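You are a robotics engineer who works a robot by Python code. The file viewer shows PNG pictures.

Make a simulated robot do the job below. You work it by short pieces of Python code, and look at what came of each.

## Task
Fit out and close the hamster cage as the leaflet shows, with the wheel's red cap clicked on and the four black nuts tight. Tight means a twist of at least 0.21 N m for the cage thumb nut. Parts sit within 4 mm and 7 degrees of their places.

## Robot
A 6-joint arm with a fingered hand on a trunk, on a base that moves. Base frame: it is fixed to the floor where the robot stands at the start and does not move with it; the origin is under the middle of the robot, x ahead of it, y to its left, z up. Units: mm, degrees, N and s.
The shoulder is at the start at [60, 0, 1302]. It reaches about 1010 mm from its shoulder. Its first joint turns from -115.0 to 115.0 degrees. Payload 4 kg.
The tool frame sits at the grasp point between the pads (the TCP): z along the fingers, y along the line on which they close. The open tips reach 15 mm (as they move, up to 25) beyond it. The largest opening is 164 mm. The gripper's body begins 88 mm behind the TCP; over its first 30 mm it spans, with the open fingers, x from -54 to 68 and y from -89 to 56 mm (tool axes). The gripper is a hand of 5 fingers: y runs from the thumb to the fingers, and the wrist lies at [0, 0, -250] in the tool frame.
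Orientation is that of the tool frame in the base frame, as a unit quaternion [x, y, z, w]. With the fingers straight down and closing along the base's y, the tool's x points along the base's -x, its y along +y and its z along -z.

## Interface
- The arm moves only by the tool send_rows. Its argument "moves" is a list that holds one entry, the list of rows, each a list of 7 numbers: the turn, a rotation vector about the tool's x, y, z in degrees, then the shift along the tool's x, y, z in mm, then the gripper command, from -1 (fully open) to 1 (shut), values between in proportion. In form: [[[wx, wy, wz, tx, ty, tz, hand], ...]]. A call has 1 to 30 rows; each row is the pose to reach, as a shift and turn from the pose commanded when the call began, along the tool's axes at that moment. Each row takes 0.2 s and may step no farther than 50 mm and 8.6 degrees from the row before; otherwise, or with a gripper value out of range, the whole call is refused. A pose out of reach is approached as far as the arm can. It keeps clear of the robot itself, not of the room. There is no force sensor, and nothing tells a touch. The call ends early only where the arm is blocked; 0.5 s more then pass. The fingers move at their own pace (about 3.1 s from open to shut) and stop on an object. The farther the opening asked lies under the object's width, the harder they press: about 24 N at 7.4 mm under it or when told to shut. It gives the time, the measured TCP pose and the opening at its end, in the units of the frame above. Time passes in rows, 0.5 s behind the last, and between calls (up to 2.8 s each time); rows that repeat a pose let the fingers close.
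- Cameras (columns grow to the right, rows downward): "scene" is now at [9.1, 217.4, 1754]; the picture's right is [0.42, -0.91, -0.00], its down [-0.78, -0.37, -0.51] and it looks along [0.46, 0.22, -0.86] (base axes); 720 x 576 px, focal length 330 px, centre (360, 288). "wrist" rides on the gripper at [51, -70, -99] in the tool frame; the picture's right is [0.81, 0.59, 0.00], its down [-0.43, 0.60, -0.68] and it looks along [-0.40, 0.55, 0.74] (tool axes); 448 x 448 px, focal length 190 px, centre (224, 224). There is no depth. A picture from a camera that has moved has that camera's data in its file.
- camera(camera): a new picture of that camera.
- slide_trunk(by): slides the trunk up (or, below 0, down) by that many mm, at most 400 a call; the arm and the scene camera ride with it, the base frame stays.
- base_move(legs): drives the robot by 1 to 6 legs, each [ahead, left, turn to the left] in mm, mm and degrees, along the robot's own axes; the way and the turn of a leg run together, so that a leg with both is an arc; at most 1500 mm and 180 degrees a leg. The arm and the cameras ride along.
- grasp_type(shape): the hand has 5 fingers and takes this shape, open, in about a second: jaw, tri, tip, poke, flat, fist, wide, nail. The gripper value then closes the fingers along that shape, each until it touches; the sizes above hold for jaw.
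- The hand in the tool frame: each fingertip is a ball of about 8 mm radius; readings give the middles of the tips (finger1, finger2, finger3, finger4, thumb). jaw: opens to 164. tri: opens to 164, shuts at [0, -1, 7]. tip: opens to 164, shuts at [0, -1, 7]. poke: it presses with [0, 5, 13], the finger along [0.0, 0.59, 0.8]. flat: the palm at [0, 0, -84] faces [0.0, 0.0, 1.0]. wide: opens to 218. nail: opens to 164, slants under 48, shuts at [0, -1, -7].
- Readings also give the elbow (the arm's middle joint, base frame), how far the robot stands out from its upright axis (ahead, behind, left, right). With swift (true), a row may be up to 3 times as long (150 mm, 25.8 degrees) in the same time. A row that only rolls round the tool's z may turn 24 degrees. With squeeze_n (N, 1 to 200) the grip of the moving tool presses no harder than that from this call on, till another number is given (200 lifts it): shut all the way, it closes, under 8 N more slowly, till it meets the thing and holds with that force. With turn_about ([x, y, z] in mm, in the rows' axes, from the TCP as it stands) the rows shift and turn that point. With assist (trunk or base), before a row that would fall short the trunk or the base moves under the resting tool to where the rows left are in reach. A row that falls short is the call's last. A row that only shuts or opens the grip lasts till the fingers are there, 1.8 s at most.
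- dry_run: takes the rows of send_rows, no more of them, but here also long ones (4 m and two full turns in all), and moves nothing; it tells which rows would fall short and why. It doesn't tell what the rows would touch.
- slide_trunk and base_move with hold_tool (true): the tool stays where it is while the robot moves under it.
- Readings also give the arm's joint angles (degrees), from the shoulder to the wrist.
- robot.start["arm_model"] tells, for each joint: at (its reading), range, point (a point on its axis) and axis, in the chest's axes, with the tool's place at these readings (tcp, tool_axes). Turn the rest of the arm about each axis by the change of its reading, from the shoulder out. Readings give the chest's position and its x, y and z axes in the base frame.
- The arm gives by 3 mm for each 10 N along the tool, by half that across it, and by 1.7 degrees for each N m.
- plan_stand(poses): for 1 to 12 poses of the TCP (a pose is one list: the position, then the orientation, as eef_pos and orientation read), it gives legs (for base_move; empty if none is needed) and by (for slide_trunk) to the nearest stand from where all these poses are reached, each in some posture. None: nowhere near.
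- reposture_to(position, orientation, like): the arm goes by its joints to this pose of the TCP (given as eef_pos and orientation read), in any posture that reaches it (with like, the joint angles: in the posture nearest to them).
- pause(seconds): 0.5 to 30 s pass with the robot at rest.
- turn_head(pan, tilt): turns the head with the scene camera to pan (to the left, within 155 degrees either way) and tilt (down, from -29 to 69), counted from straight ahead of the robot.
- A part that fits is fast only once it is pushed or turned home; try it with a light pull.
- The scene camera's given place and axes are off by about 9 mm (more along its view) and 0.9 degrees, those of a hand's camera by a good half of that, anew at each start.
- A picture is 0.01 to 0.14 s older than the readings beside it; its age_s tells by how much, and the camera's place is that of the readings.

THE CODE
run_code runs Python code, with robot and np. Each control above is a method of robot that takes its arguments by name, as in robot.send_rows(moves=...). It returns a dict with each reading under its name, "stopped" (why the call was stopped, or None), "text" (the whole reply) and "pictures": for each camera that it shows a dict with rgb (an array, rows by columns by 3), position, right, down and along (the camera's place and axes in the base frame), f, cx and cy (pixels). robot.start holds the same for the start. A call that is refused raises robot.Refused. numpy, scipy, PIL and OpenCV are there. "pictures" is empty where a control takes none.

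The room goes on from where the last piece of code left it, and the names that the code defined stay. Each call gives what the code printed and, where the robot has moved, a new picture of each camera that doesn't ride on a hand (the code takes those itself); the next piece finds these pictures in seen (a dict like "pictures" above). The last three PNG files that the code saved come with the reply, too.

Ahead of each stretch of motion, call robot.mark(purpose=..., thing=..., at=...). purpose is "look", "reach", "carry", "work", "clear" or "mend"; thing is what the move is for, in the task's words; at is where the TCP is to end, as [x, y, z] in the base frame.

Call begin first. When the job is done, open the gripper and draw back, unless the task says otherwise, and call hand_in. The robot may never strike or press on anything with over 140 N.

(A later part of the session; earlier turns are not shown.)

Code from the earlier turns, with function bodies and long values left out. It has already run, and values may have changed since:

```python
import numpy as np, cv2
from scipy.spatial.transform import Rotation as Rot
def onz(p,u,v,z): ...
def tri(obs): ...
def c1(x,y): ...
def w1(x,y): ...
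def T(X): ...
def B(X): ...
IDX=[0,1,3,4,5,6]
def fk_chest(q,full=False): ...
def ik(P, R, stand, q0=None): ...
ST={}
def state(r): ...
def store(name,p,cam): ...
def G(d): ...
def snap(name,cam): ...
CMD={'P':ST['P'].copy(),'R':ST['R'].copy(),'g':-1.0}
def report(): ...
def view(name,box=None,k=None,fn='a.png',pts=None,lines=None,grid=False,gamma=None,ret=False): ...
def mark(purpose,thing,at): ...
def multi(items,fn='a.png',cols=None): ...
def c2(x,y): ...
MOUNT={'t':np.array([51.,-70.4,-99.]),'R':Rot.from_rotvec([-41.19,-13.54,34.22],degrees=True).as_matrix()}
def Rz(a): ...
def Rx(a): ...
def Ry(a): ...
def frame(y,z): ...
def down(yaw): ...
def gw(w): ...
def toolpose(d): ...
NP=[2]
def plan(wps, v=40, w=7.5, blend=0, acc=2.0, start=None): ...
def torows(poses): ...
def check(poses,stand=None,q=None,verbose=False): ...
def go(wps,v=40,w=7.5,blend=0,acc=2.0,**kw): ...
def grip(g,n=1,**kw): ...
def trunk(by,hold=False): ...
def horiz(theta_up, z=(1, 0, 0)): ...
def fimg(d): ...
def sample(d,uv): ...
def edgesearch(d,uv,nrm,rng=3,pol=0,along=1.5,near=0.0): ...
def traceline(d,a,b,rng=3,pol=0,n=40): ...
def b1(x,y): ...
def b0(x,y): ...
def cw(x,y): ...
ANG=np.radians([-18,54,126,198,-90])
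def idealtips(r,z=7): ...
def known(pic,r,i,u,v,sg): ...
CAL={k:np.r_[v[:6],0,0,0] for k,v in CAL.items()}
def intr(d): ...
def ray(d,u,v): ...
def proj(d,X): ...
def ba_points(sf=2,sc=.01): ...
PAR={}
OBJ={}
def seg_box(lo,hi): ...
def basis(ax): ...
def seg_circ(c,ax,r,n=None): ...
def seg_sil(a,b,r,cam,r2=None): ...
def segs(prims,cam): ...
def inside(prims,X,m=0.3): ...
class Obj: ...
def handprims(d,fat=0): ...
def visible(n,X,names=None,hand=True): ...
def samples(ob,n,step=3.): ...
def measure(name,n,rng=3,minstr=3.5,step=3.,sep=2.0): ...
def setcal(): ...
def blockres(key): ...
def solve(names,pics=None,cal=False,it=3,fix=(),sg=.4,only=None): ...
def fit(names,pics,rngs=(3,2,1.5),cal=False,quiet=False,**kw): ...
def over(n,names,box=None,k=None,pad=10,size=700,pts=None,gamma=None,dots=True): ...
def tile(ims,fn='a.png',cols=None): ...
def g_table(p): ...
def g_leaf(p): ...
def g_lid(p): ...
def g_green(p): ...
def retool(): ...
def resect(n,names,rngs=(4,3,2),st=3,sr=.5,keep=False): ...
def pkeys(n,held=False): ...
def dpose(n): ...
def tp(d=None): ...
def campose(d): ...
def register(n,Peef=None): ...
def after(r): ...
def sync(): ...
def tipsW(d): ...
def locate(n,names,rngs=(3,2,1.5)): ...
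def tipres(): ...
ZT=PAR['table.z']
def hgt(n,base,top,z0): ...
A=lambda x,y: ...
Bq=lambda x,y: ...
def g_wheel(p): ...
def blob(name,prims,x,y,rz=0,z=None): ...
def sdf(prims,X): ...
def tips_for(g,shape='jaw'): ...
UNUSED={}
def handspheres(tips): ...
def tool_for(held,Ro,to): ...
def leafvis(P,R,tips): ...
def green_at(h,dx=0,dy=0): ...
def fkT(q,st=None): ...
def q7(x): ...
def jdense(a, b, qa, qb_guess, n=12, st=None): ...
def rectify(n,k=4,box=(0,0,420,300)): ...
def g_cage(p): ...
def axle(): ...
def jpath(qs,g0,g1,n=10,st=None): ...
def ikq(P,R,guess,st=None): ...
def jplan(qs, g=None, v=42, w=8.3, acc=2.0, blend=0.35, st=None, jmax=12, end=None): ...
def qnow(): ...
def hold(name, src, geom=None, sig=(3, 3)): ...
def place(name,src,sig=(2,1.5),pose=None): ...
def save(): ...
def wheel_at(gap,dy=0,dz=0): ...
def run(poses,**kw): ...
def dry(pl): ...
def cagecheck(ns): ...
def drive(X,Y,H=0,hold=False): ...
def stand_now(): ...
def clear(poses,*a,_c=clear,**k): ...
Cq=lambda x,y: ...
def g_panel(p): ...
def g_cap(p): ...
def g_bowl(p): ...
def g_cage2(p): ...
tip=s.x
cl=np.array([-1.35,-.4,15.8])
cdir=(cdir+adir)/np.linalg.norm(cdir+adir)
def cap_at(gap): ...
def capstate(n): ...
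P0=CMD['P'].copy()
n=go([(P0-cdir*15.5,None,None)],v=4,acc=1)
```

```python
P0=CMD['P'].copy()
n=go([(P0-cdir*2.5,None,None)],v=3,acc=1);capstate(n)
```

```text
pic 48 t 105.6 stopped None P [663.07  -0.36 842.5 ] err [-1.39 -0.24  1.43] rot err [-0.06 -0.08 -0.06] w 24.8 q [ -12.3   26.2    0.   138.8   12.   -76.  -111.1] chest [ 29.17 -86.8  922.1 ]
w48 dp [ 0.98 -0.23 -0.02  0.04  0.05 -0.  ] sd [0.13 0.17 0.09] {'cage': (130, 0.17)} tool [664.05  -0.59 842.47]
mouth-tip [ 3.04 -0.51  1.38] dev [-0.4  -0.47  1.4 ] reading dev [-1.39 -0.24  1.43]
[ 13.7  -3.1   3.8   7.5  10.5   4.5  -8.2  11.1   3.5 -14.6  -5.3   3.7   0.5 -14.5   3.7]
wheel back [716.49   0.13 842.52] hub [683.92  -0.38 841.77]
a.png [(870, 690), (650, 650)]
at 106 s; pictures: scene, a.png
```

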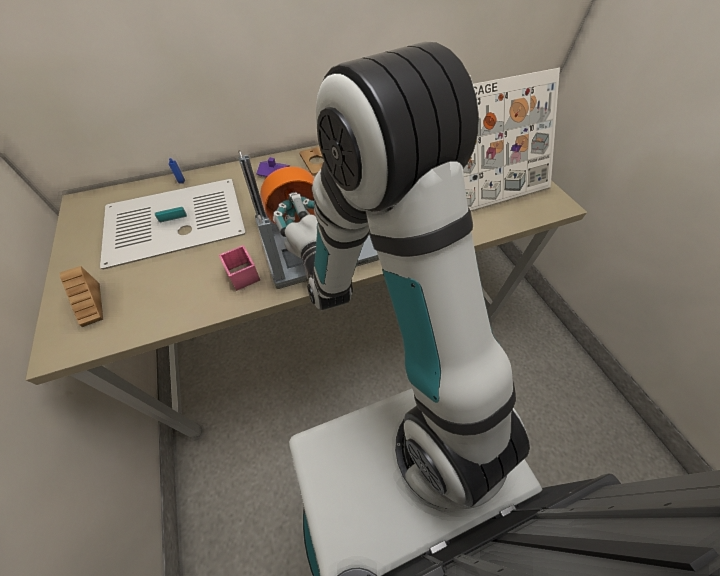

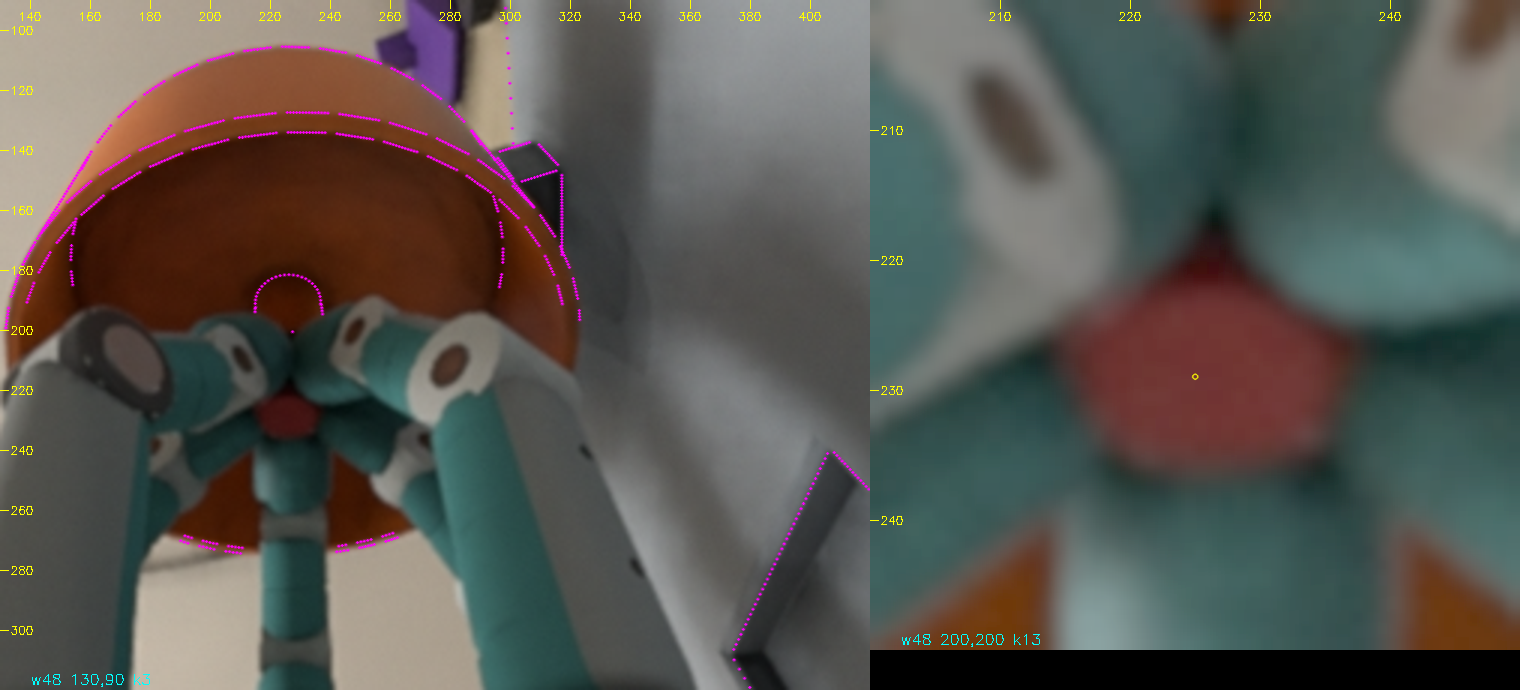

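```python
import io,contextlib
@contextlib.contextmanager
def quiet():
    with contextlib.redirect_stdout(io.StringIO()): yield
def redc(n):
    im=G('w%d'%n)['rgb'][205:250,205:250].astype(float);m=np.clip((im[...,0]-im[...,1])/(im.sum(-1)+1)/.15,0,1)*(im[...,0]>1.4*im[...,2]);m[:12]=0
    yy,xx=np.mgrid[205:250,205:250]+.5;return np.array([(m*xx).sum(),(m*yy).sum()])/m.sum()
def caplog(n):
    with quiet():
        locate(n,['cage']);fit(['wheelP'],['w%d'%n],(4,3,2,1.5),only=('x','y','z','ry','rz'),quiet=True)
    P_,R_=tp();m=P_+R_@cl;h=OBJ['wheelP'].W([0,0,PAR['wheel.hh']])
    print(n,'cmd %.1f'%CMD['P'][0],'dev',P_-CMD['P'],'mouth',m,'hub',h,'gap %.2f'%(h[0]-m[0]),'red',redc(n),'tipz %.1f'%ST['tips'][:,2].mean())
for k in (43,44,45,46,47,48): print(k,redc(k),end=' ')
print()
P0=CMD['P']+[0,0.2,-.6]
for dx,g_ in((6,19),(10,19),(14,12),(19,12),(24,12)):
    with quiet(): n=go([(P0+cdir*dx,None,gw(g_))],v=3,acc=1,squeeze_n=24)
    caplog(n)
    if ST['r']['stopped']: print(ST['r']['stopped']);break
P_,R_=tp();tile([over('w%d'%n,['wheelP','cage'],(130,90,420,320),3),over('w%d'%n,['capH'],(200,200,250,250),13,gamma=.6,pts=P_+R_@[-1.34,-.2,-.25])]);print(ST['tips'])
```

```text
43 [225.57 233.54] 44 [224.55 233.85] 45 [224.51 234.26] 46 [224.43 234.38] 47 [226.41 233.79] 48 [226.35 233.72] 
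49 cmd 670.5 dev [-1.14  0.15  0.86] mouth [685.09   0.92 842.98] hub [685.02   0.4  842.19] gap -0.07 red [225.2  233.87] tipz 3.4
50 cmd 674.4 dev [-2.35  0.34  2.18] mouth [687.87   1.2  844.37] hub [687.74   0.6  843.51] gap -0.13 red [224.82 233.92] tipz 3.4
51 cmd 678.4 dev [-4.53  0.17  2.54] mouth [689.69   1.19 844.78] hub [688.96   0.62 843.69] gap -0.73 red [224.62 234.61] tipz 3.0
52 cmd 683.4 dev [-8.99 -0.13  2.39] mouth [690.22   1.03 844.71] hub [689.07   0.46 843.76] gap -1.15 red [224.43 234.68] tipz 2.8
53 cmd 688.4 dev [-12.81  -0.01   2.12] mouth [691.4    1.28 844.46] hub [689.1    0.55 843.78] gap -2.31 red [224.05 234.75] tipz 2.5
a.png [(870, 690), (650, 650)]
[[ 11.2  -3.5   2.8]
 [  5.5   9.2   1.7]
 [ -8.1  11.2   2.2]
 [-15.5  -3.5   2.6]
 [ -0.4 -15.1   3.3]]
at 111 s; pictures: scene, a.png
```

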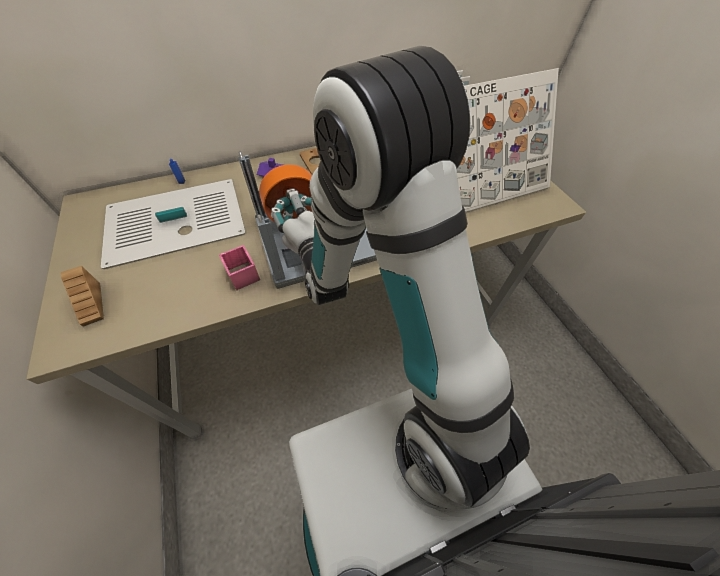

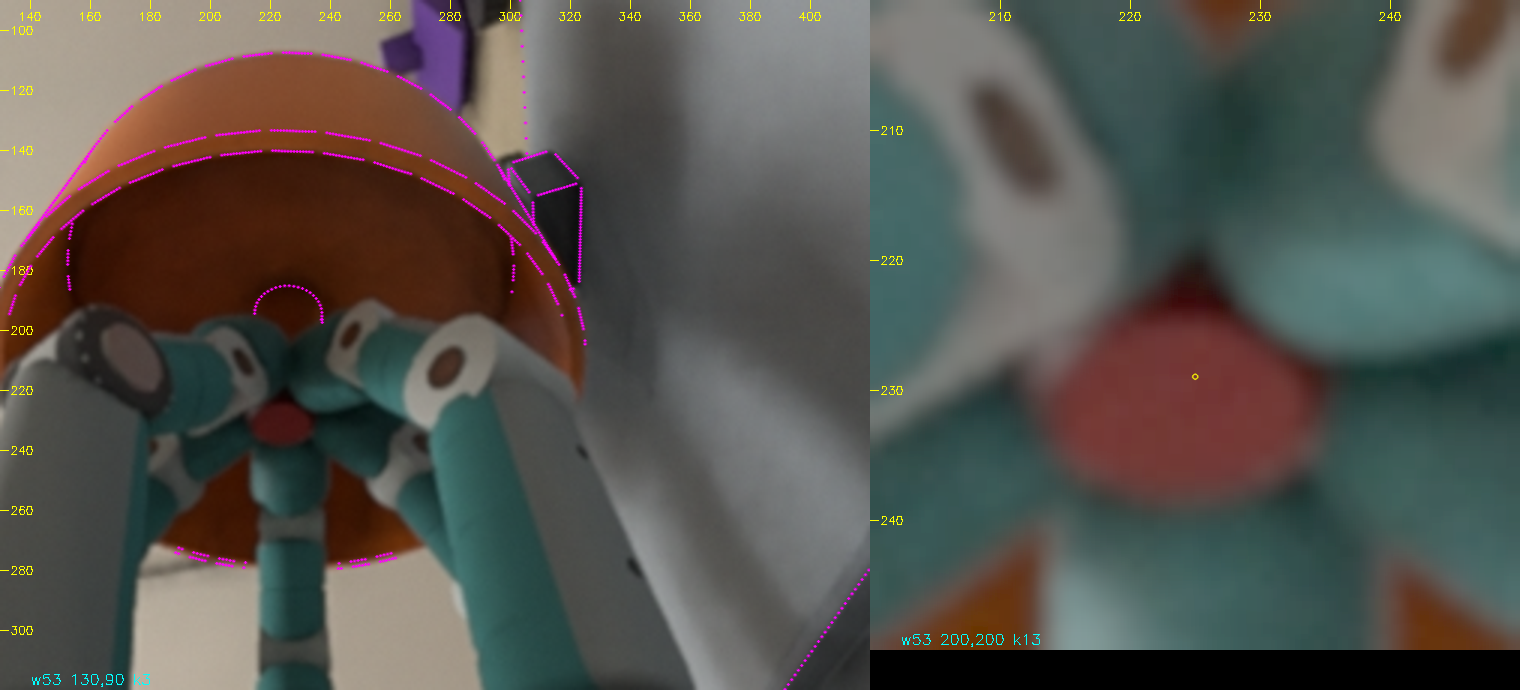

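```python
P1=CMD['P'].copy()
for x in (668.6,667.4,666.4):
    with quiet(): n=go([(P1+cdir*(x-P1[0]),None,None)],v=5,acc=1)
    caplog(n)
```

```text
54 cmd 668.6 dev [ 1.33 -0.44  0.65] mouth [685.72   0.26 842.72] hub [685.18  -0.23 841.92] gap -0.54 red [224.71 234.49] tipz 2.7
55 cmd 667.4 dev [ 2.   -0.55  0.69] mouth [685.19   0.11 842.76] hub [684.59  -0.44 841.86] gap -0.60 red [224.81 234.55] tipz 2.8
56 cmd 666.4 dev [ 2.24 -0.68  0.39] mouth [684.43  -0.05 842.43] hub [683.98  -0.59 841.49] gap -0.45 red [225.06 234.48] tipz 2.8
at 113 s; pictures: scene
```

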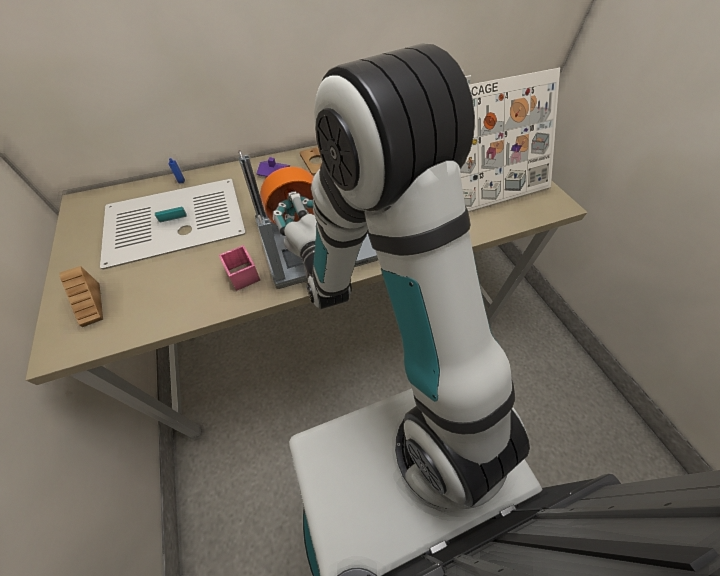

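```python
for x in (665.0,):
    with quiet(): n=go([(P1+cdir*(x-P1[0]),None,None)],v=5,acc=1)
    caplog(n)
```

```text
57 cmd 665.0 dev [ 3.43 -0.72  0.39] mouth [684.22  -0.13 842.44] hub [683.76  -0.65 841.46] gap -0.46 red [225.1  234.52] tipz 2.8
at 113 s; pictures: scene
```

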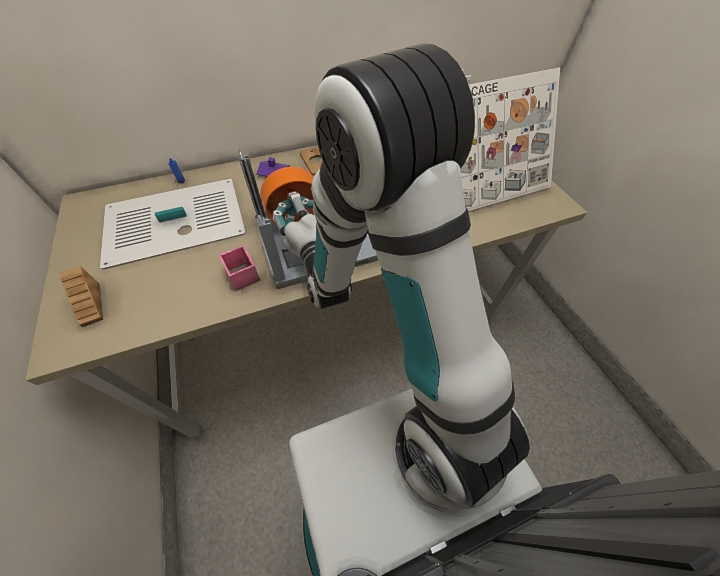

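```python
Pn=P1+cdir*(671.5-P1[0]);R0=CMD['R'].copy();mark('clear','red cap',[640,-14,848])
pl=plan([(Pn,None,None)],v=5,acc=1)+[(Pn,R0,gw(44))]+plan([(Pn-cdir*22,R0,gw(46)),([640,-14,848],R0,gw(46))],v=14,acc=1.5,blend=.5,start=(Pn,R0,gw(44)))
OBJ['capH'].pics=[36,NP[0]-1];OBJ['cap2'].pics=[34,35]
n=run(pl);locate(n,['cage']);fit(['wheelP'],['w%d'%n],(4,3,2,1.5),only=('x','y','z','ry','rz'));hub=OBJ['wheelP'].W([0,0,PAR['wheel.hh']]);wd=OBJ['wheelP'].pose()[0][:,2]
Obj('capP',g_cap,dict(x=(0,0),y=(0,0),z=(PAR['wheel.hh'],0),r=(8.7,0),h=(15.9,0)),parent='wheelP',pics=[n,999])
tile([over('w%d'%n,['wheelP','cage','capP'],(130,90,420,320),4)]);save()
```

```text
pic 58 t 116.7 stopped None P [640.74 -14.27 848.55] err [ 0.74 -0.27  0.55] rot err [-0.04 -0.17 -0.03] w 46.6 q [ -10.9   23.3    0.   143.2   10.5  -77.5 -110.4] chest [ 30.72 -86.   922.  ]
w58 dp [ 0.36  0.21 -0.56  0.06  0.1   0.01] sd [0.17 0.13 0.08] {'cage': (128, 0.18)} tool [641.1  -14.06 847.99]
wheelP {'x': '717.25+-0.29', 'y': '1.23+-0.09', 'z': '842.55+-0.08', 'ry': '-1.66+-0.11', 'rz': '-0.42+-0.08', 'r': np.float64(67.76), 'h': np.float64(49.91), 't': np.float64(3.17), 'b': np.float64(3.83), 'hh': np.float64(32.58), 'hr': np.float64(10.1)}
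wheelP     {'w58': (189, 0.16)}
a.png [(1160, 920)]
at 117 s; pictures: scene, a.png
```

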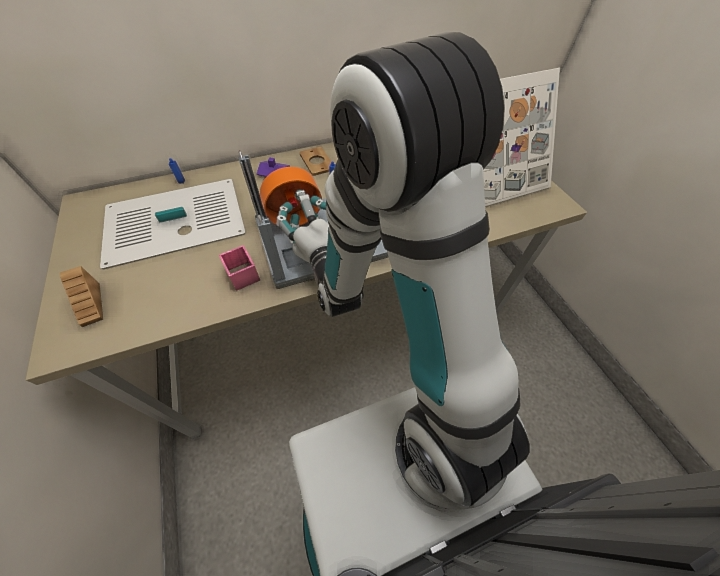

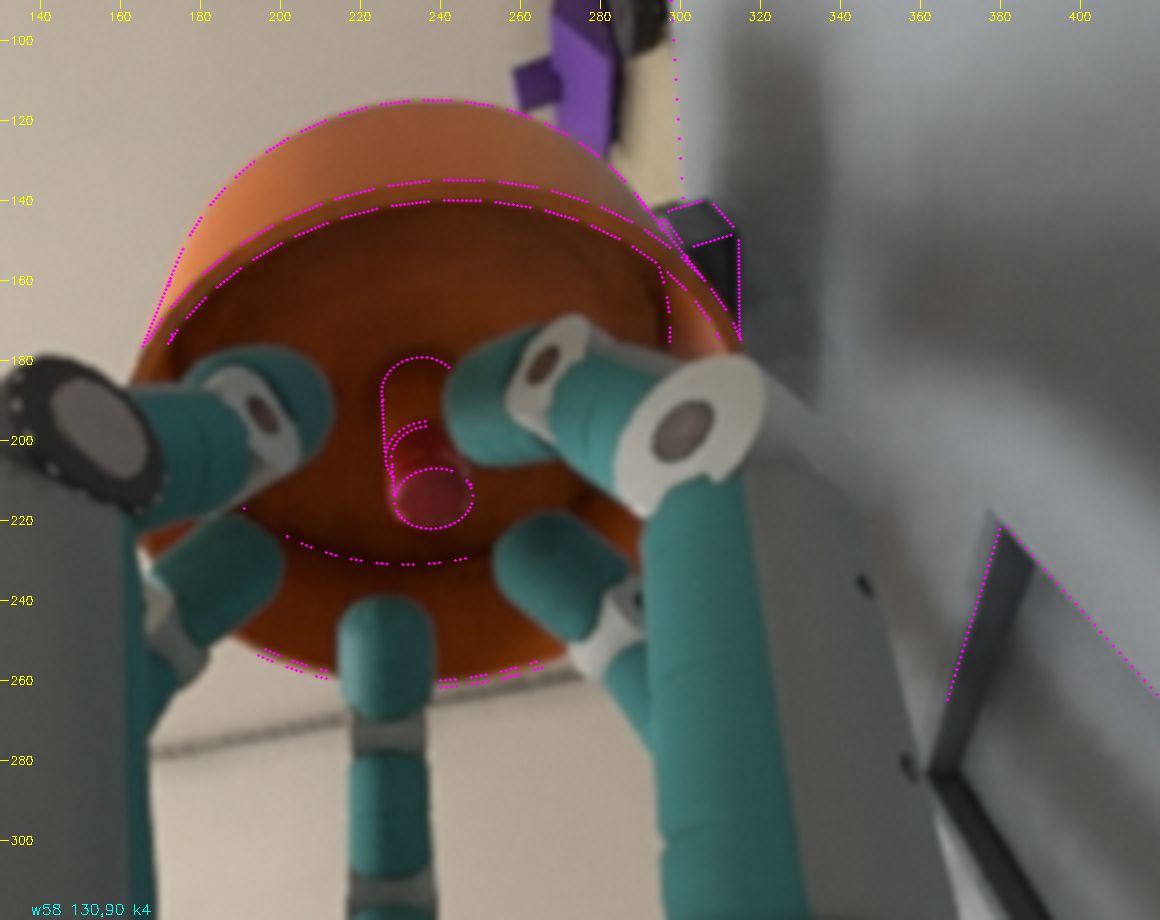

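```python
def fingerpt(n,u,v,i,hw):
    P_,R_=tp(n);o,d=ray(n,u,v);o=R_.T@(o-P_);d=R_.T@d;e=np.array([np.cos(ANG[i]),np.sin(ANG[i]),0]);t=np.array([-e[1],e[0],0]);t*=np.sign(o@t)
    X=o+d*(hw-o@t)/(d@t);return np.array([X@e,X[2]])
for hw in(8,10,12):
    print('hw',hw)
    for nm,n_,pts in[('r31','w58',[(155,197,4),(195.7,193.8,4),(300.5,197.5,0),(265.8,181.2,0)]),('r14','w41',[(174,208,4),(210,209,4),(279.5,211,0),(247.5,199.5,0)]),('r46','w2',[(132,187,4),(178,178,4),(322,187,0),(284,163.5,0)]),('r90','w0',[(119,181,4),(119,122,4),(344,178,0),(334,120,0)])]:
        print(nm,[fingerpt(n_,u,v,i,hw) for u,v,i in pts])
def drawhand(n,tips=None,k=6,pad=10):
    d=G(n);S=handspheres(d['tips'] if tips is None else tips);P_,R_=tp(n);X=S[:,:3]@R_.T+P_;uv=proj(n,X);o,R=campose(d);r=S[:,3]*d['f']/((X-o)@R)[:,2]
    box=[int(x) for x in(*(uv.min(0)-pad-15),*(uv.max(0)+pad+15))];c=view(n,box,k,ret=True);m=np.zeros(c.shape[:2],np.uint8)
    for p,rr in zip(uv,r): cv2.circle(m,(int((p[0]-box[0])*k),int((p[1]-box[1])*k)),int(rr*k),255,-1)
    c[cv2.Canny(m,50,150)>0]=(255,0,255);return c
tile([drawhand('s2'),drawhand('s29'),drawhand('s19')])
```

```text
hw 8
r31 [array([ 60.73, -38.04]), array([ 40.76, -11.36]), array([ 60.14, -39.03]), array([47.77, -8.4 ])]
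r14 [array([ 51.14, -35.26]), array([ 28.08, -12.18]), array([ 49.52, -36.68]), array([32.22, -7.7 ])]
r46 [array([ 69.72, -42.3 ]), array([ 54.06, -12.84]), array([ 68.54, -42.45]), array([60.86, -9.37])]
r90 [array([ 74.07, -44.19]), array([ 87.44, -14.41]), array([ 75.31, -46.  ]), array([ 86.95, -14.49])]
hw 10
r31 [array([ 61.5 , -40.72]), array([ 42.36, -15.15]), array([ 60.83, -41.54]), array([ 48.96, -12.14])]
r14 [array([ 52.31, -38.06]), array([ 30.22, -15.94]), array([ 50.64, -39.29]), array([ 34.03, -11.46])]
r46 [array([ 70.11, -44.79]), array([ 55.11, -16.57]), array([ 68.9 , -44.82]), array([ 61.52, -13.07])]
r90 [array([ 74.28, -46.6 ]), array([ 87.1 , -18.08]), array([ 75.39, -48.23]), array([ 86.57, -17.98])]
hw 12
r31 [array([ 62.27, -43.39]), array([ 43.97, -18.95]), array([ 61.52, -44.05]), array([ 50.14, -15.87])]
r14 [array([ 53.49, -40.85]), array([ 32.36, -19.7 ]), array([ 51.75, -41.89]), array([ 35.84, -15.23])]
r46 [array([ 70.5 , -47.29]), array([ 56.16, -20.3 ]), array([ 69.25, -47.2 ]), array([ 62.19, -16.76])]
r90 [array([ 74.49, -49.02]), array([ 86.75, -21.75]), array([ 75.48, -50.46]), array([ 86.19, -21.47])]
a.png [(858, 858), (732, 1008), (756, 936)]
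at 117 s; pictures: none, as the robot has not moved
```

View /workdir/runs/start0/a.png

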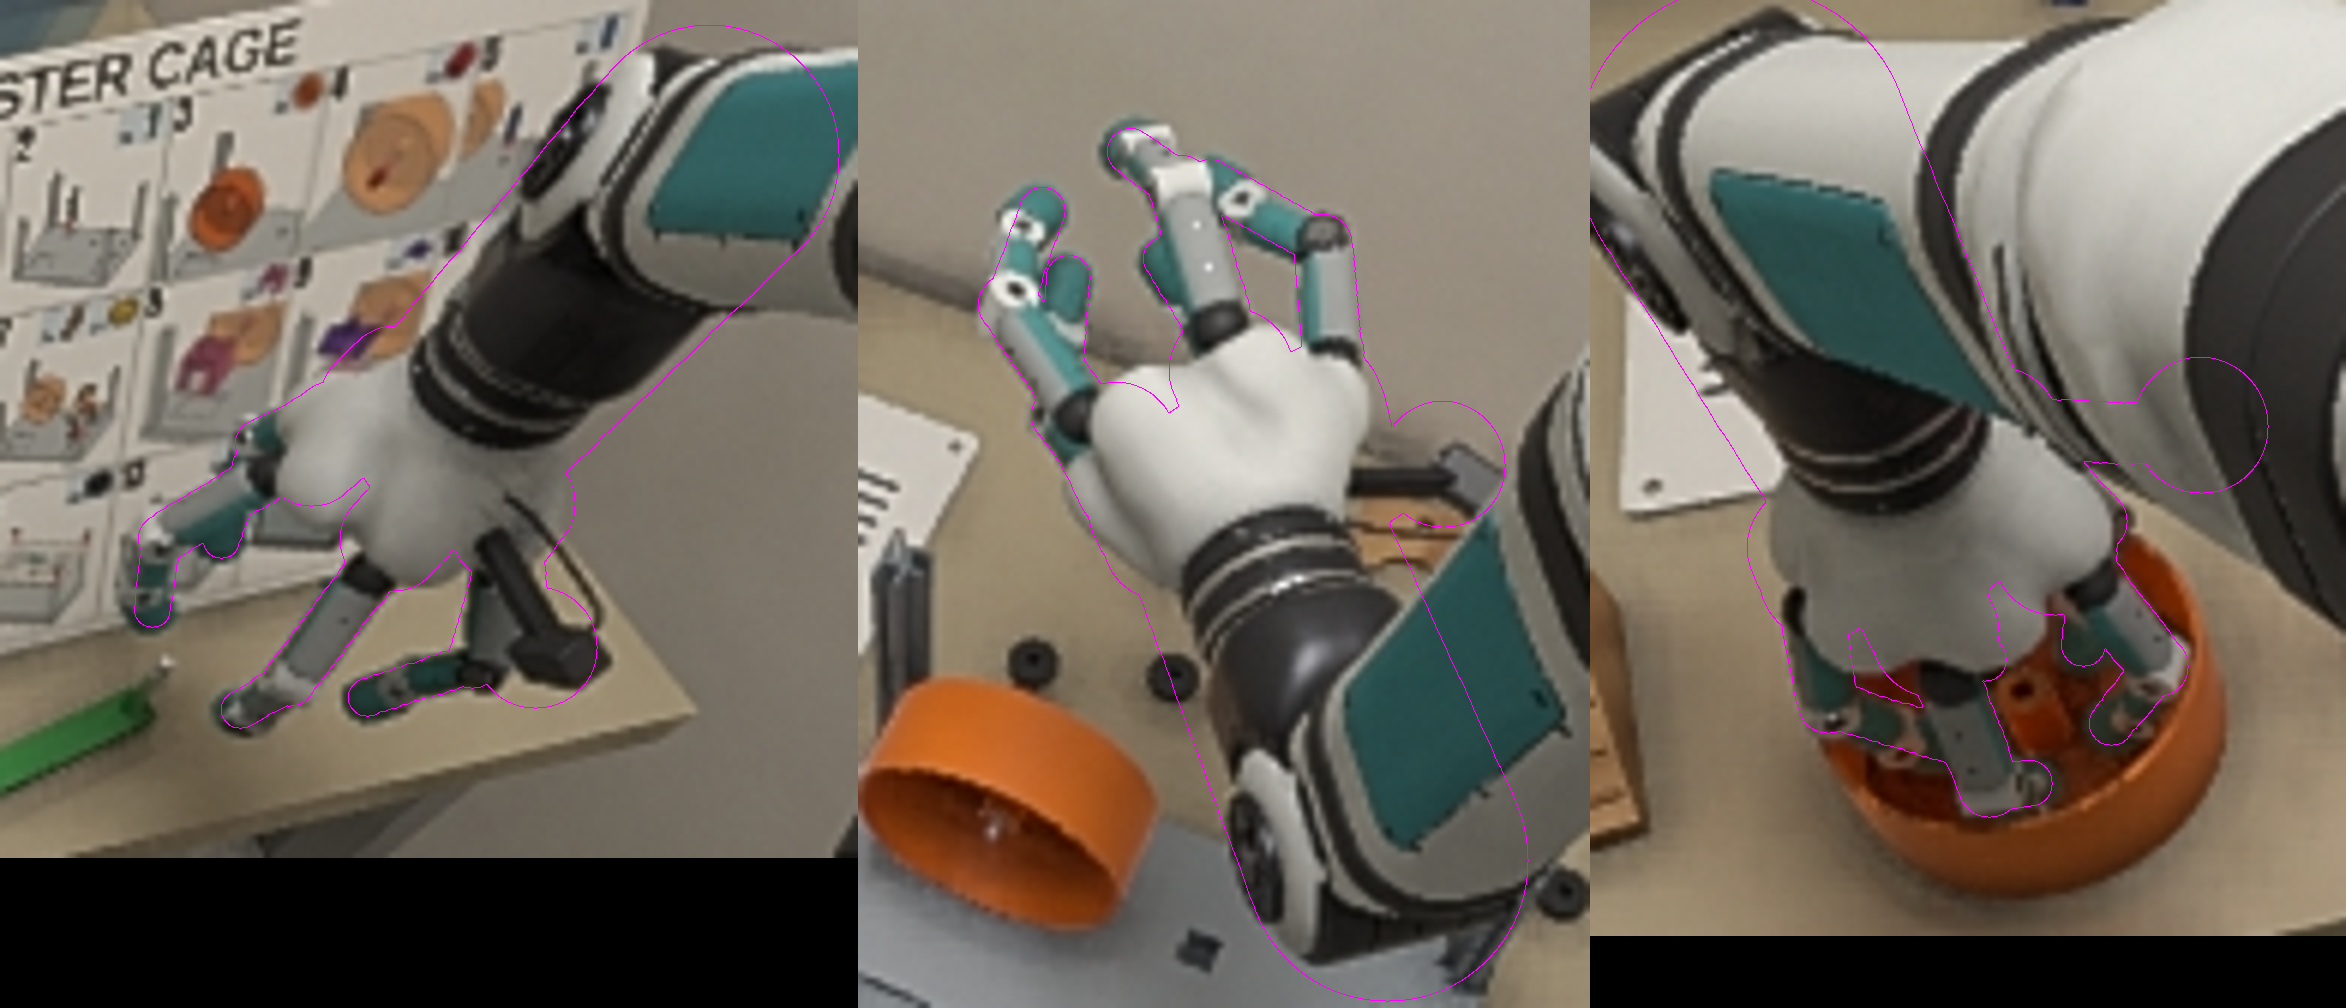

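```python
def knuck(r): return np.interp(r,[8,14,31,46,90,120],[47,51,61,69,75,88]),np.interp(r,[8,14,31,46,90,120],[-37,-38,-41,-44,-47,-55]),np.interp(r,[8,14,31,46,90,120],[27,33,48,61,87,108]),np.interp(r,[8,46,90,120],[-12,-13,-18,-32])
def handspheres(tips):
    S=[]
    def cap(a,b,r,nm):
        a=np.array(a,float);b=np.array(b,float)
        for t in np.linspace(0,1,max(2,int(np.linalg.norm(b-a)/5)+1)): S.append((*(a+(b-a)*t),r,nm))
    for i,(a,t) in enumerate(zip(ANG,tips)):
        e=np.array([np.cos(a),np.sin(a),0]);kr,kz,dr,dz=knuck(np.hypot(t[0],t[1]));k=e*kr+[0,0,kz];dd=e*dr+[0,0,dz]
        cap(e*46+[0,0,-88],k,10.5,10+i);cap(k,dd,9.5,i);cap(dd,t+e*2.5+[0,0,-1],9,i)
    for a in np.arange(20)*np.pi/10: e=np.array([np.cos(a),np.sin(a),0]);cap(e*46+[0,0,-125],e*46+[0,0,-95],10,5)
    cap((0,0,-130),(0,0,-200),38,6);cap((0,0,-230),(0,0,-255),52,6);cap((53,-73,-108),(53,-73,-109),21,7);cap((45,-62,-110),(20,-28,-135),10,7)
    return np.array(S)
def handprims(d,fat=0):
    o=[('scyl',(0,0,-135),(0,0,-88),55+fat),('cap',(0,0,-150),(0,0,-260),40+fat)]
    for a,t in zip(ANG,d['tips']):
        e=np.array([np.cos(a),np.sin(a),0]);kr,kz,dr,dz=knuck(np.hypot(t[0],t[1]));k=e*kr+[0,0,kz];dd=e*dr+[0,0,dz]
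        o+=[('cap',e*46+[0,0,-88],k,11+fat),('cap',k,dd,10+fat),('cap',dd,t+e*3+[0,0,-1],9+fat)]
    if d['cam']=='scene': o+=[('cap',(51,-70,-105),(45,-62,-110),24+fat),('cap',(45,-62,-110),(20,-28,-135),10+fat)]
    return o
def tips_for(g,shape='jaw'):
    t=idealtips((1-g)*41+8,6.5)
    if shape!='jaw':
        for i in UNUSED.get(shape,[0,3]): t[i]=idealtips(118,-12)[i]
    return t
def zoom(X,ns,half=16,k=12,fn='a.png',names=(),cols=None,gamma=.8,mm=None):
    ims=[]
    for n_ in ns:
        u=proj(n_,X);h=half if mm is None else max(8,mm*G(n_)['f']/((X-campose(G(n_))[0])@campose(G(n_))[1][:,2]));kk=k if mm is None else max(1,int(half*k/h))
        box=(u[0]-h,u[1]-h,u[0]+h,u[1]+h)
        ims.append(over(n_,list(names),box,kk,gamma=gamma,dots=bool(names)))
    tile(ims,fn,cols)
zoom(np.array([838,-143,780]),['s22','s27','s30','s38','w2'],18,10,mm=52,fn='a.png')
zoom(np.array([998,274,780]),['s22','s58','s30','s38','w30'],18,10,mm=52,fn='b.png')
```

```text
a.png [(351, 342), (351, 342), (330, 340), (352, 352), (343, 343)]
b.png [(333, 333), (324, 333), (348, 348), (351, 351), (336, 336)]
at 117 s; pictures: a.png, b.png
```

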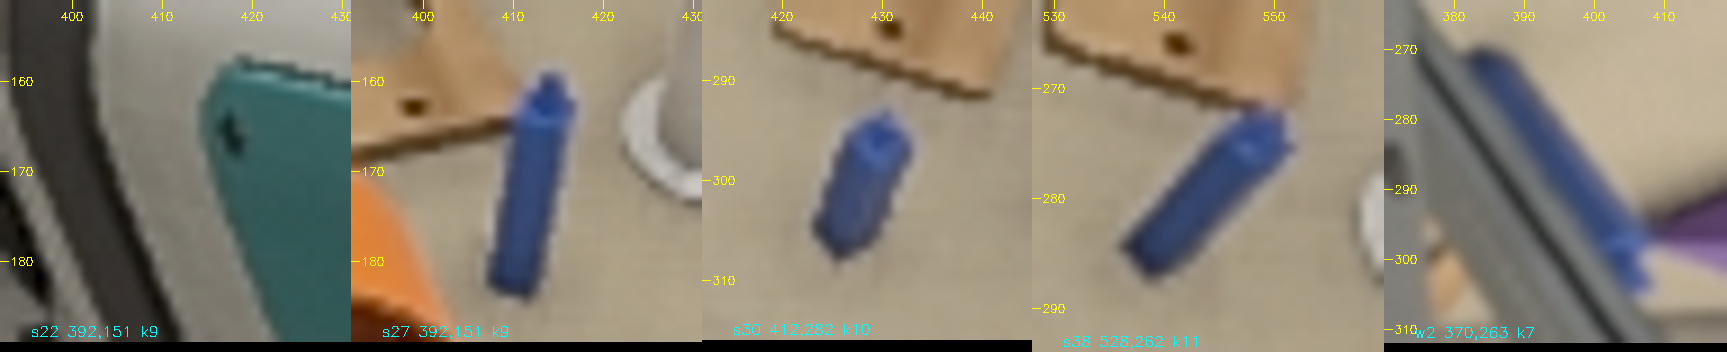

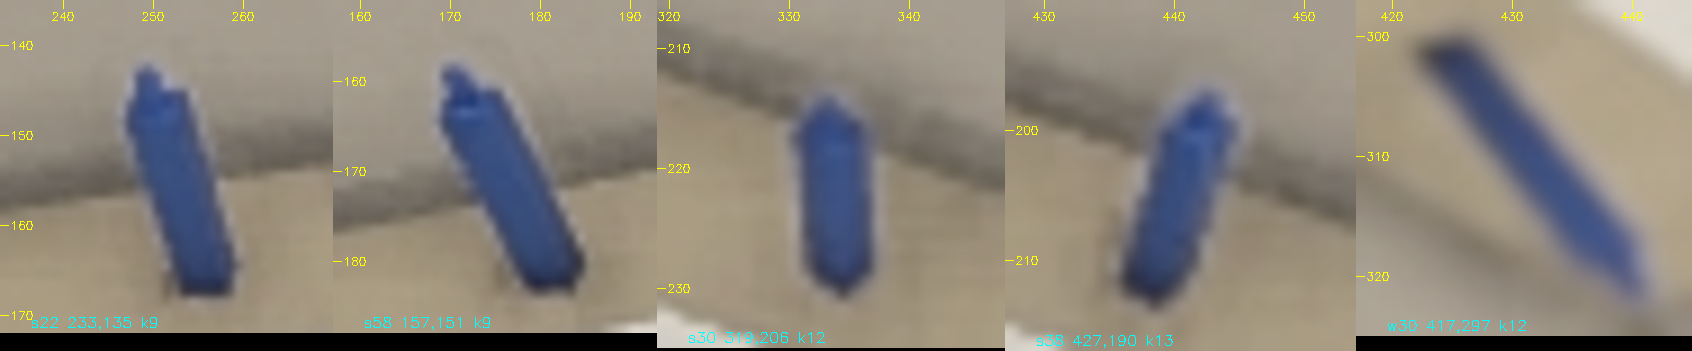

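```python
for k in('peg1B','peg2B'): del OBJ[k]
def g_peg(p): return [('box',(-p.w/2,-p.w/2,0),(p.w/2,p.w/2,p.h)),('cyl',(0,0,p.h),(0,0,p.h+p.pl),p.pr)]
Obj('peg1',g_peg,dict(x=(838,5),y=(-143,5),z='table.z',rz=(-25,30),w=(14.5,1),h=(67,4),pl=(11,3),pr=(3.2,.5)),pics=[0,999])
Obj('peg2',g_peg,dict(x=(998,5),y=(273,5),z='table.z',rz=(-10,30),w='peg1.w',h='peg1.h',pl='peg1.pl',pr='peg1.pr'),pics=[0,999])
print(tri([('s27',414.2,159.6),('s30',430.3,294),('s38',550.2,272.6),('w2',406.8,303.8)]),tri([('s22',249.3,143),('s58',170.3,158.8),('s30',333.2,214.7),('s38',442.5,197.3)]))
pp_=['s10','s22','s27','s30','s38','s58','w2','w30']
sd=fit(['peg1','peg2'],pp_,(2,1.5,1.5,1,1),fix=('table.z',))
def g_plat(p): return [('box',(-p.a,-p.b,0),(p.a,p.b,p.t)),('circ',(p.cx,p.cy,p.t),(0,0,1),p.r),('circ',(p.hx,p.h1,p.t),(0,0,1),p.hr),('circ',(p.hx,p.h2,p.t),(0,0,1),p.hr)]
print([onz('s7',*Bq(*p_),ZT+5)[:2] for p_ in[(278,440),(392,405),(470,552),(348,582),(372,492),(345,433),(402,551)]])
zoom(np.array([838,-143,780]),['s27','s30','s38','w2'],18,10,mm=52,fn='a.png',names=['peg1'])
zoom(np.array([998,274,780]),['s22','s58','s30','s38'],18,10,mm=52,fn='b.png',names=['peg2'])
zoom(np.array([965,-125,745]),['s27','s30','s38'],25,10,mm=90,fn='c.png')
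```

```text
(array([ 835.62, -144.05,  815.94]), [array([-0.1, -0. ]), array([ 0.1, -0. ]), array([-0.2,  0.2]), array([0. , 0.3])]) (array([993.64, 271.94, 815.85]), [array([-0.1,  0.1]), array([-0. , -0.1]), array([-0. , -0.1]), array([0.2, 0.1])])
peg1 {'x': '835.69+-0.23', 'y': '-144.65+-0.21', 'z': np.float64(740.1), 'rz': '-32.26+-1.93', 'w': '15.09+-0.20', 'h': '64.26+-0.42', 'pl': '9.88+-1.42', 'pr': '3.55+-0.26'}
peg1     {'s10': (24, 0.21), 's27': (27, 0.2), 's30': (17, 0.12), 's38': (17, 0.09), 'w2': (14, 0.09), 'w30': (12, 0.23)}
peg2 {'x': '994.06+-0.27', 'y': '272.14+-0.17', 'z': np.float64(740.1), 'rz': '-9.96+-1.84', 'w': '15.09+-0.20', 'h': '64.26+-0.42', 'pl': '9.88+-1.42', 'pr': '3.55+-0.26'}
peg2     {'s10': (21, 0.21), 's22': (23, 0.2), 's27': (25, 0.22), 's30': (13, 0.07), 's38': (14, 0.17), 's58': (25, 0.14), 'w30': (29, 0.14)}
[array([1016.69,  -86.59]), array([1030.72, -161.05]), array([ 905.61, -172.09]), array([898.53, -97.8 ]), array([ 963.44, -129.89]), array([1013.8 , -127.12]), array([ 914.77, -134.22])]
a.png [(351, 342), (330, 340), (352, 352), (343, 343)]
b.png [(333, 333), (324, 333), (348, 348), (351, 351)]
c.png [(480, 480), (477, 477), (459, 459)]
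at 117 s; pictures: a.png, b.png, c.png
```

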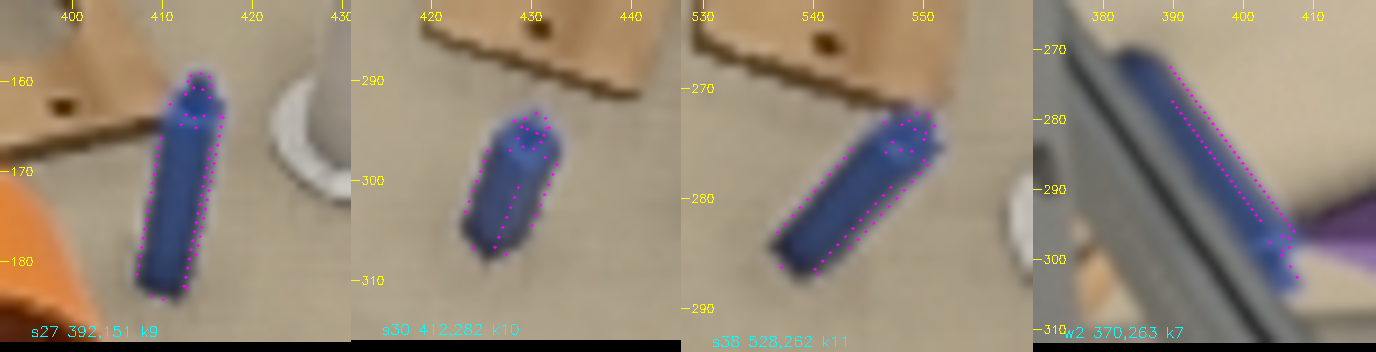

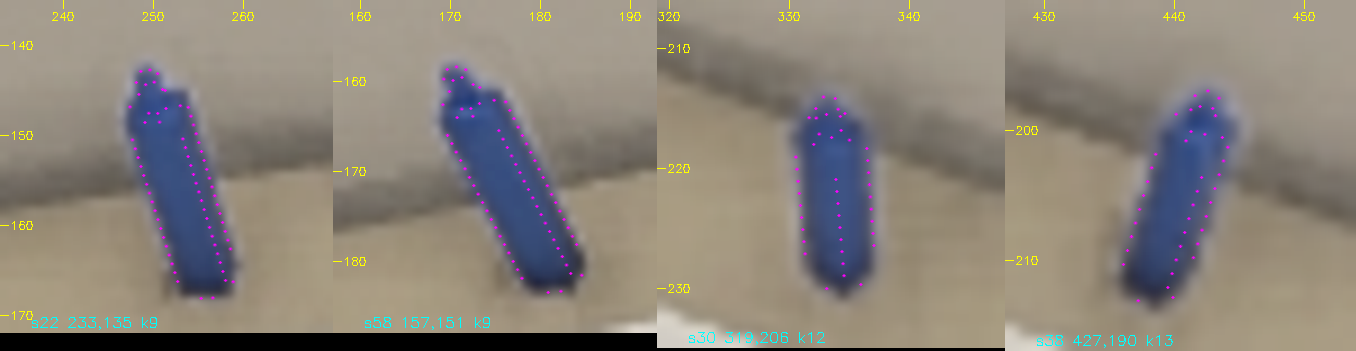

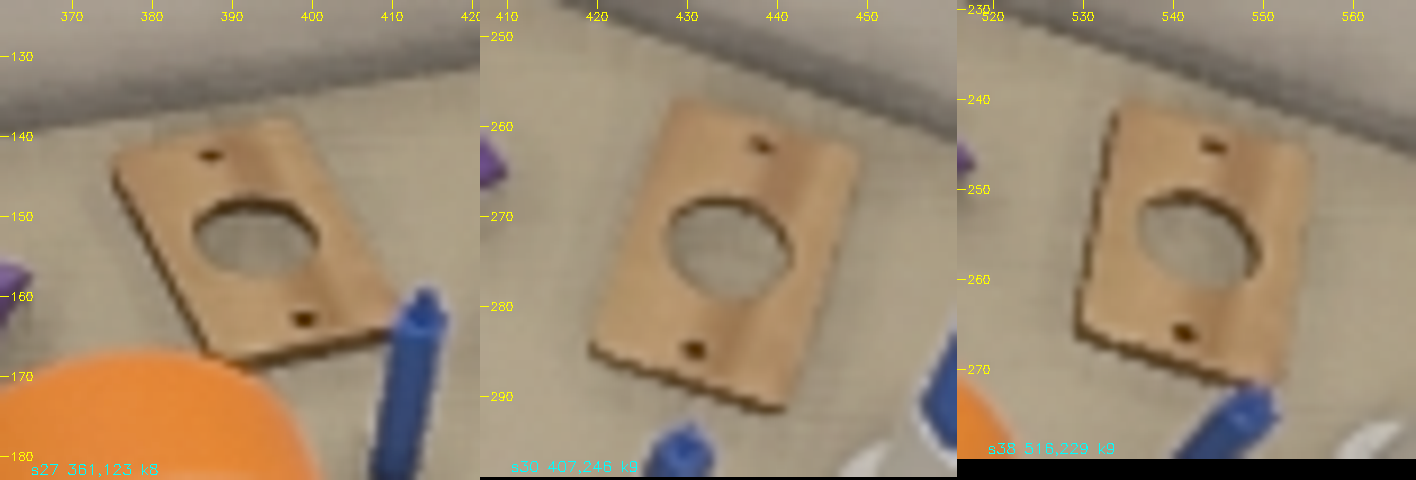

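```python
Obj('plat',g_plat,dict(x=(963,5),y=(-130,5),z='table.z',rz=(94,5),a=(37,3),b=(60,3),t=(6,1),cx=(0,0),cy=(0,0),r=(23,2),hx=(0,2),h1=(49,2),h2=(-49,2),hr=(3.5,.5)),pics=[0,999])
fit(['plat'],['s10','s27','s30','s38'],(3,2,1.5),fix=('table.z',))
def tilted(dirn,tilt):
    # hand leans toward yaw dirn (the thumb's side)
    d=np.array([np.cos(np.radians(dirn)),np.sin(np.radians(dirn)),0]);t=np.radians(tilt);return frame(-d,-d*np.sin(t)+[0,0,-np.cos(t)])
Rc,tc=OBJ['cage'].pose();cy=PAR['cage.rz']
sk1=OBJ['cage'].W([PAR['cage.px'],PAR['cage.p1y'],0]);sk2=OBJ['cage'].W([PAR['cage.px'],PAR['cage.p2y'],0]);print(sk1,sk2)
stL=(285,40,0,1150)
def pegtool(base,dirn,tilt,h=52): R=tilted(dirn,tilt);return base+[0,0,h]-R[:,2]*5,R
for nm,base,dirn in[('sk1',sk1-[0,0,14],270+cy),('sk2',sk2-[0,0,14],180+cy),('peg1',OBJ['peg1'].W([0,0,0]),148),('peg2',OBJ['peg2'].W([0,0,0]),170)]:
    for tilt in(15,22,30):
        P_,R_=pegtool(base,dirn,tilt);q=ikq(P_,R_,[0,40,90,0,40,0],stL);print(nm,tilt,q[IDX],end=' ')
        clear([(P_+[0,0,z],R_,gw(38)) for z in(0,15,30,60,100)],skip=('peg1','peg2'),stand=stL,q=q,thr=20)
```

```text
plat {'x': '961.03+-0.50', 'y': '-129.26+-0.23', 'z': np.float64(740.1), 'rz': '94.67+-0.33', 'a': '37.59+-0.27', 'b': '61.75+-0.35', 't': '7.80+-0.46', 'r': '23.74+-0.25', 'hx': '-0.41+-0.83', 'h1': '48.70+-1.37', 'h2': '-48.74+-1.44', 'hr': '3.51+-0.36'}
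plat     {'s10': (65, 0.14), 's27': (63, 0.14), 's30': (64, 0.15), 's38': (61, 0.22)}
[ 699.7  -105.26  761.48] [ 701.1  -203.44  761.48]
sk1 15 [  30.57   36.22  123.78   25.68   30.54 -144.76] clear: wheelP/k2 -3.9@0, wheelP/f2 -3.8@0, wheelP/f3 1.2@1, wheelP/k3 5.9@0
sk1 22 [  33.93   38.95  120.43   30.22   37.58 -151.56] clear: wheelP/f2 1.9@0, wheelP/k2 3.2@0, wheelP/f3 4.1@1, wheelP/k3 9.9@0, cage/th 17.5@0, cage/palm 19.1@0
sk1 30 [  37.28   42.73  116.17   33.2    45.83 -156.64] clear: cage/palm 6.0@0, wheelP/f2 6.4@0.5, wheelP/f3 8.0@0.5, cage/wrist 8.4@0, wheelP/k2 12.1@0, cage/th 13.8@0, wheelP/k3 16.7@0, studs/wrist 19.4@0
sk2 15 [  39.93   33.72  129.81   62.77   10.89 -102.12] clear: cage/k3 -9.9@3, cage/f3 -8.9@3, studs/k3 4.9@3.5, studs/f3 5.9@3.5, cage/palm 8.3@1.5
sk2 22 [  43.02   34.04  133.01  101.98   15.32 -144.09] clear: cage/k3 -2.9@0, cage/f3 -1.9@0, studs/f3 11.6@4, studs/k3 11.6@3.5, cage/th 17.5@0
sk2 30 [ 46.79  35.7  135.78 -60.96 -24.92  15.  ] clear: cage/f3 2.8@3.5, cage/k3 5.7@0, cage/th 13.8@0, studs/f3 16.1@4, studs/k3 19.9@3.5
peg1 15 [ 18.89  40.96 114.99 -19.85  10.07  32.24] clear: all > 20
peg1 22 [  18.01   40.21  119.81 -104.57    5.41  117.62] clear: all > 20
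peg1 30 [ 16.9   40.59 124.41  28.46 -15.92 -14.4 ] clear: stand/cam 19.2@0
peg2 15 [-22.63  59.11  76.28 -14.89  32.85  44.32] clear: wall/k2 16.8@0, wall/f2 17.8@0
peg2 22 [-24.12  57.05  82.39 -29.67  25.09  59.44] clear: all > 20
peg2 30 [-25.88  55.88  88.04 -57.89  20.23  88.3 ] clear: all > 20
at 117 s; pictures: none, as the robot has not moved
```

```python
def obstacles(skip=()): return [(o.name,*o.pose(),o.geom(o.p())) for o in OBJ.values() if not o.held and o.pics!='off' and (o.pics is None or o.pics[1]>=NP[0]) and o.name not in skip]
def minclear(S,poses,obs):
    X=np.vstack([S[:,:3]@R.T+P for P,R in poses]);rad=np.tile(S[:,3],len(poses));return min(float((sdf(pr,(X-t)@Ro)-rad).min()) for _,Ro,t,pr in obs)
def lean(thumb_dir,lean_dir,tilt):
    a=np.radians(lean_dir);return Rot.from_rotvec(np.radians(tilt)*np.array([-np.sin(a),np.cos(a),0])).as_matrix()@down(thumb_dir+180)
def seen_from_cam(Xtool,tips):
    o=MOUNT['t']+MOUNT['R']@CAL['wrist'][:3];Q=o+(np.atleast_2d(Xtool)-o)[:,None]*np.linspace(.05,1,80)[None,:,None];return ~inside(handprims(dict(tips=tips,cam='wrist')),Q).any(1)
obs=[o for o in obstacles() if o[0] in('cage','wheelP','studs','stand')]
S=handspheres(tips_for(gw(32)))
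for nm,sk in(('sk1',sk1),('sk2',sk2)):
    res=[]
    for th in(0,90,180,270):
        for ld in range(0,360,15):
            for tl in(15,20,25,30,35):
                R=lean(th+cy,ld,tl);P=sk+[0,0,54-12]-R[:,2]*5
                c=minclear(S,[(P+[0,0,z],R) for z in(0,12,25)],obs)
                if c>4: res.append((round(c,1),th,ld,tl,bool(seen_from_cam(R.T@(sk-[0,0,12]-P),idealtips(13,5))[0])))
    res.sort(reverse=True);print(nm,res[:12]);print('  visible',[r for r in res if r[4]][:14])
```

```text
sk1 [(9.1, 270, 255, 35, True), (6.7, 270, 255, 30, True), (6.4, 270, 270, 30, True), (6.1, 270, 315, 35, True), (6.1, 270, 240, 35, True), (5.7, 270, 285, 25, True), (5.6, 270, 270, 25, True), (5.1, 270, 315, 30, True), (4.8, 180, 255, 35, False), (4.7, 270, 300, 25, True), (4.4, 270, 240, 30, True), (4.3, 270, 255, 25, True)]
  visible [(9.1, 270, 255, 35, True), (6.7, 270, 255, 30, True), (6.4, 270, 270, 30, True), (6.1, 270, 315, 35, True), (6.1, 270, 240, 35, True), (5.7, 270, 285, 25, True), (5.6, 270, 270, 25, True), (5.1, 270, 315, 30, True), (4.7, 270, 300, 25, True), (4.4, 270, 240, 30, True), (4.3, 270, 255, 25, True), (4.2, 270, 300, 30, True)]
sk2 [(13.6, 90, 150, 35, False), (13.4, 90, 165, 35, False), (12.5, 90, 165, 30, False), (12.5, 90, 150, 30, True), (12.0, 90, 180, 30, False), (11.1, 90, 195, 30, False), (10.6, 90, 165, 25, True), (10.5, 90, 135, 30, True), (10.3, 90, 180, 25, False), (10.0, 90, 150, 25, True), (9.9, 0, 165, 35, False), (9.9, 0, 150, 35, True)]
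  visible [(12.5, 90, 150, 30, True), (10.6, 90, 165, 25, True), (10.5, 90, 135, 30, True), (10.0, 90, 150, 25, True), (9.9, 0, 150, 35, True), (9.1, 90, 135, 35, True), (8.2, 90, 165, 20, True), (8.1, 90, 180, 20, True), (7.8, 180, 165, 35, True), (7.6, 90, 135, 25, True), (6.7, 90, 150, 20, True), (6.4, 180, 180, 35, True), (6.4, 180, 150, 35, True), (5.8, 90, 180, 15, True)]
at 117 s; pictures: none, as the robot has not moved
```

```python
def pegtool(base,th,ld,tl,h=54): R=lean(th,ld,tl);return base+[0,0,h]-R[:,2]*5,R
y1=PAR['peg1.rz']+90;y2=PAR['peg2.rz']+180
K={'peg1':pegtool(OBJ['peg1'].W([0,0,0]),y1,y1+75,25),'sk2':pegtool(sk2-[0,0,12],90+cy,165+cy,25),'peg2':pegtool(OBJ['peg2'].W([0,0,0]),y2,y2-5,30),'sk1':pegtool(sk1-[0,0,12],270+cy,265+cy,30),
   'plat':(np.array([961,-129,756.]),down(94.7)),'platP':(np.array([700,-154,830.]),down(0)),'ramp':(np.array([640,484,790.]),down(98))}
for st in[(270,40,0,1050),(240,60,0,1020),(240,60,0,960)]:
    print(st)
    for k,(P_,R_) in K.items():
        r=[ik(P_,R_,st,q7([0,40,90,0,50,j])) for j in(-100,0,100)];q,e=min(r,key=lambda a:a[1]+abs(a[0][4])*.001);print('  ',k,q[IDX],round(e,1))
```

```text
(270, 40, 0, 1050)
   peg1 [ 13.61  27.49 120.14 -51.16  17.54 155.92] 0.0
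   sk2 [ 38.92  15.45 138.38  72.35  10.64 -19.74] 0.0
   peg2 [-26.08  46.73  86.7  -41.5   29.68  69.57] 0.0
   sk1 [  36.93   28.23  118.99   31.06   54.45 -150.88] 0.0
   plat [  14.93   54.86   72.82   -0.04   52.39 -109.61] 0.0
   platP [ 27.51  17.15 125.21  -0.07  37.69 -27.45] 0.0
   ramp [-54.96  36.42 101.06   0.07  42.58 -43.09] 0.0
(240, 60, 0, 1020)
   peg1 [ 15.08  27.46 113.77 -37.91  21.55 140.61] 0.0
   sk2 [ 38.42  14.71 132.18  44.93  14.15   8.75] 0.0
   peg2 [-23.21  46.4   82.12 -35.44  32.18  60.32] 0.0
   sk1 [  36.69   28.47  112.18   29.06   60.06 -146.83] 0.0
   plat [  15.89   57.96   62.16   -0.04   59.94 -110.57] 0.0
   platP [ 28.    18.05 118.02  -0.07  43.98 -27.95] 0.0
   ramp [-51.17  33.54 100.56   0.06  45.95 -46.88] 0.0
(240, 60, 0, 960)
   peg1 [ 15.07  20.85 112.92 -28.95  27.79 130.77] 0.0
   sk2 [ 38.41   6.59 130.97  27.74  21.76  26.77] 0.0
   peg2 [-23.21  41.24  81.49 -30.85  37.03  54.75] 0.0
   sk1 [  36.68   21.96  111.36   27.32   66.52 -142.95] 0.0
   plat [  15.89   53.24   61.67   -0.04   65.15 -110.57] 0.0
   platP [ 27.99  12.09 115.81  -0.06  52.16 -27.96] 0.0
   ramp [-51.16  27.96  99.38   0.06  52.72 -46.87] 0.0
at 117 s; pictures: none, as the robot has not moved
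```

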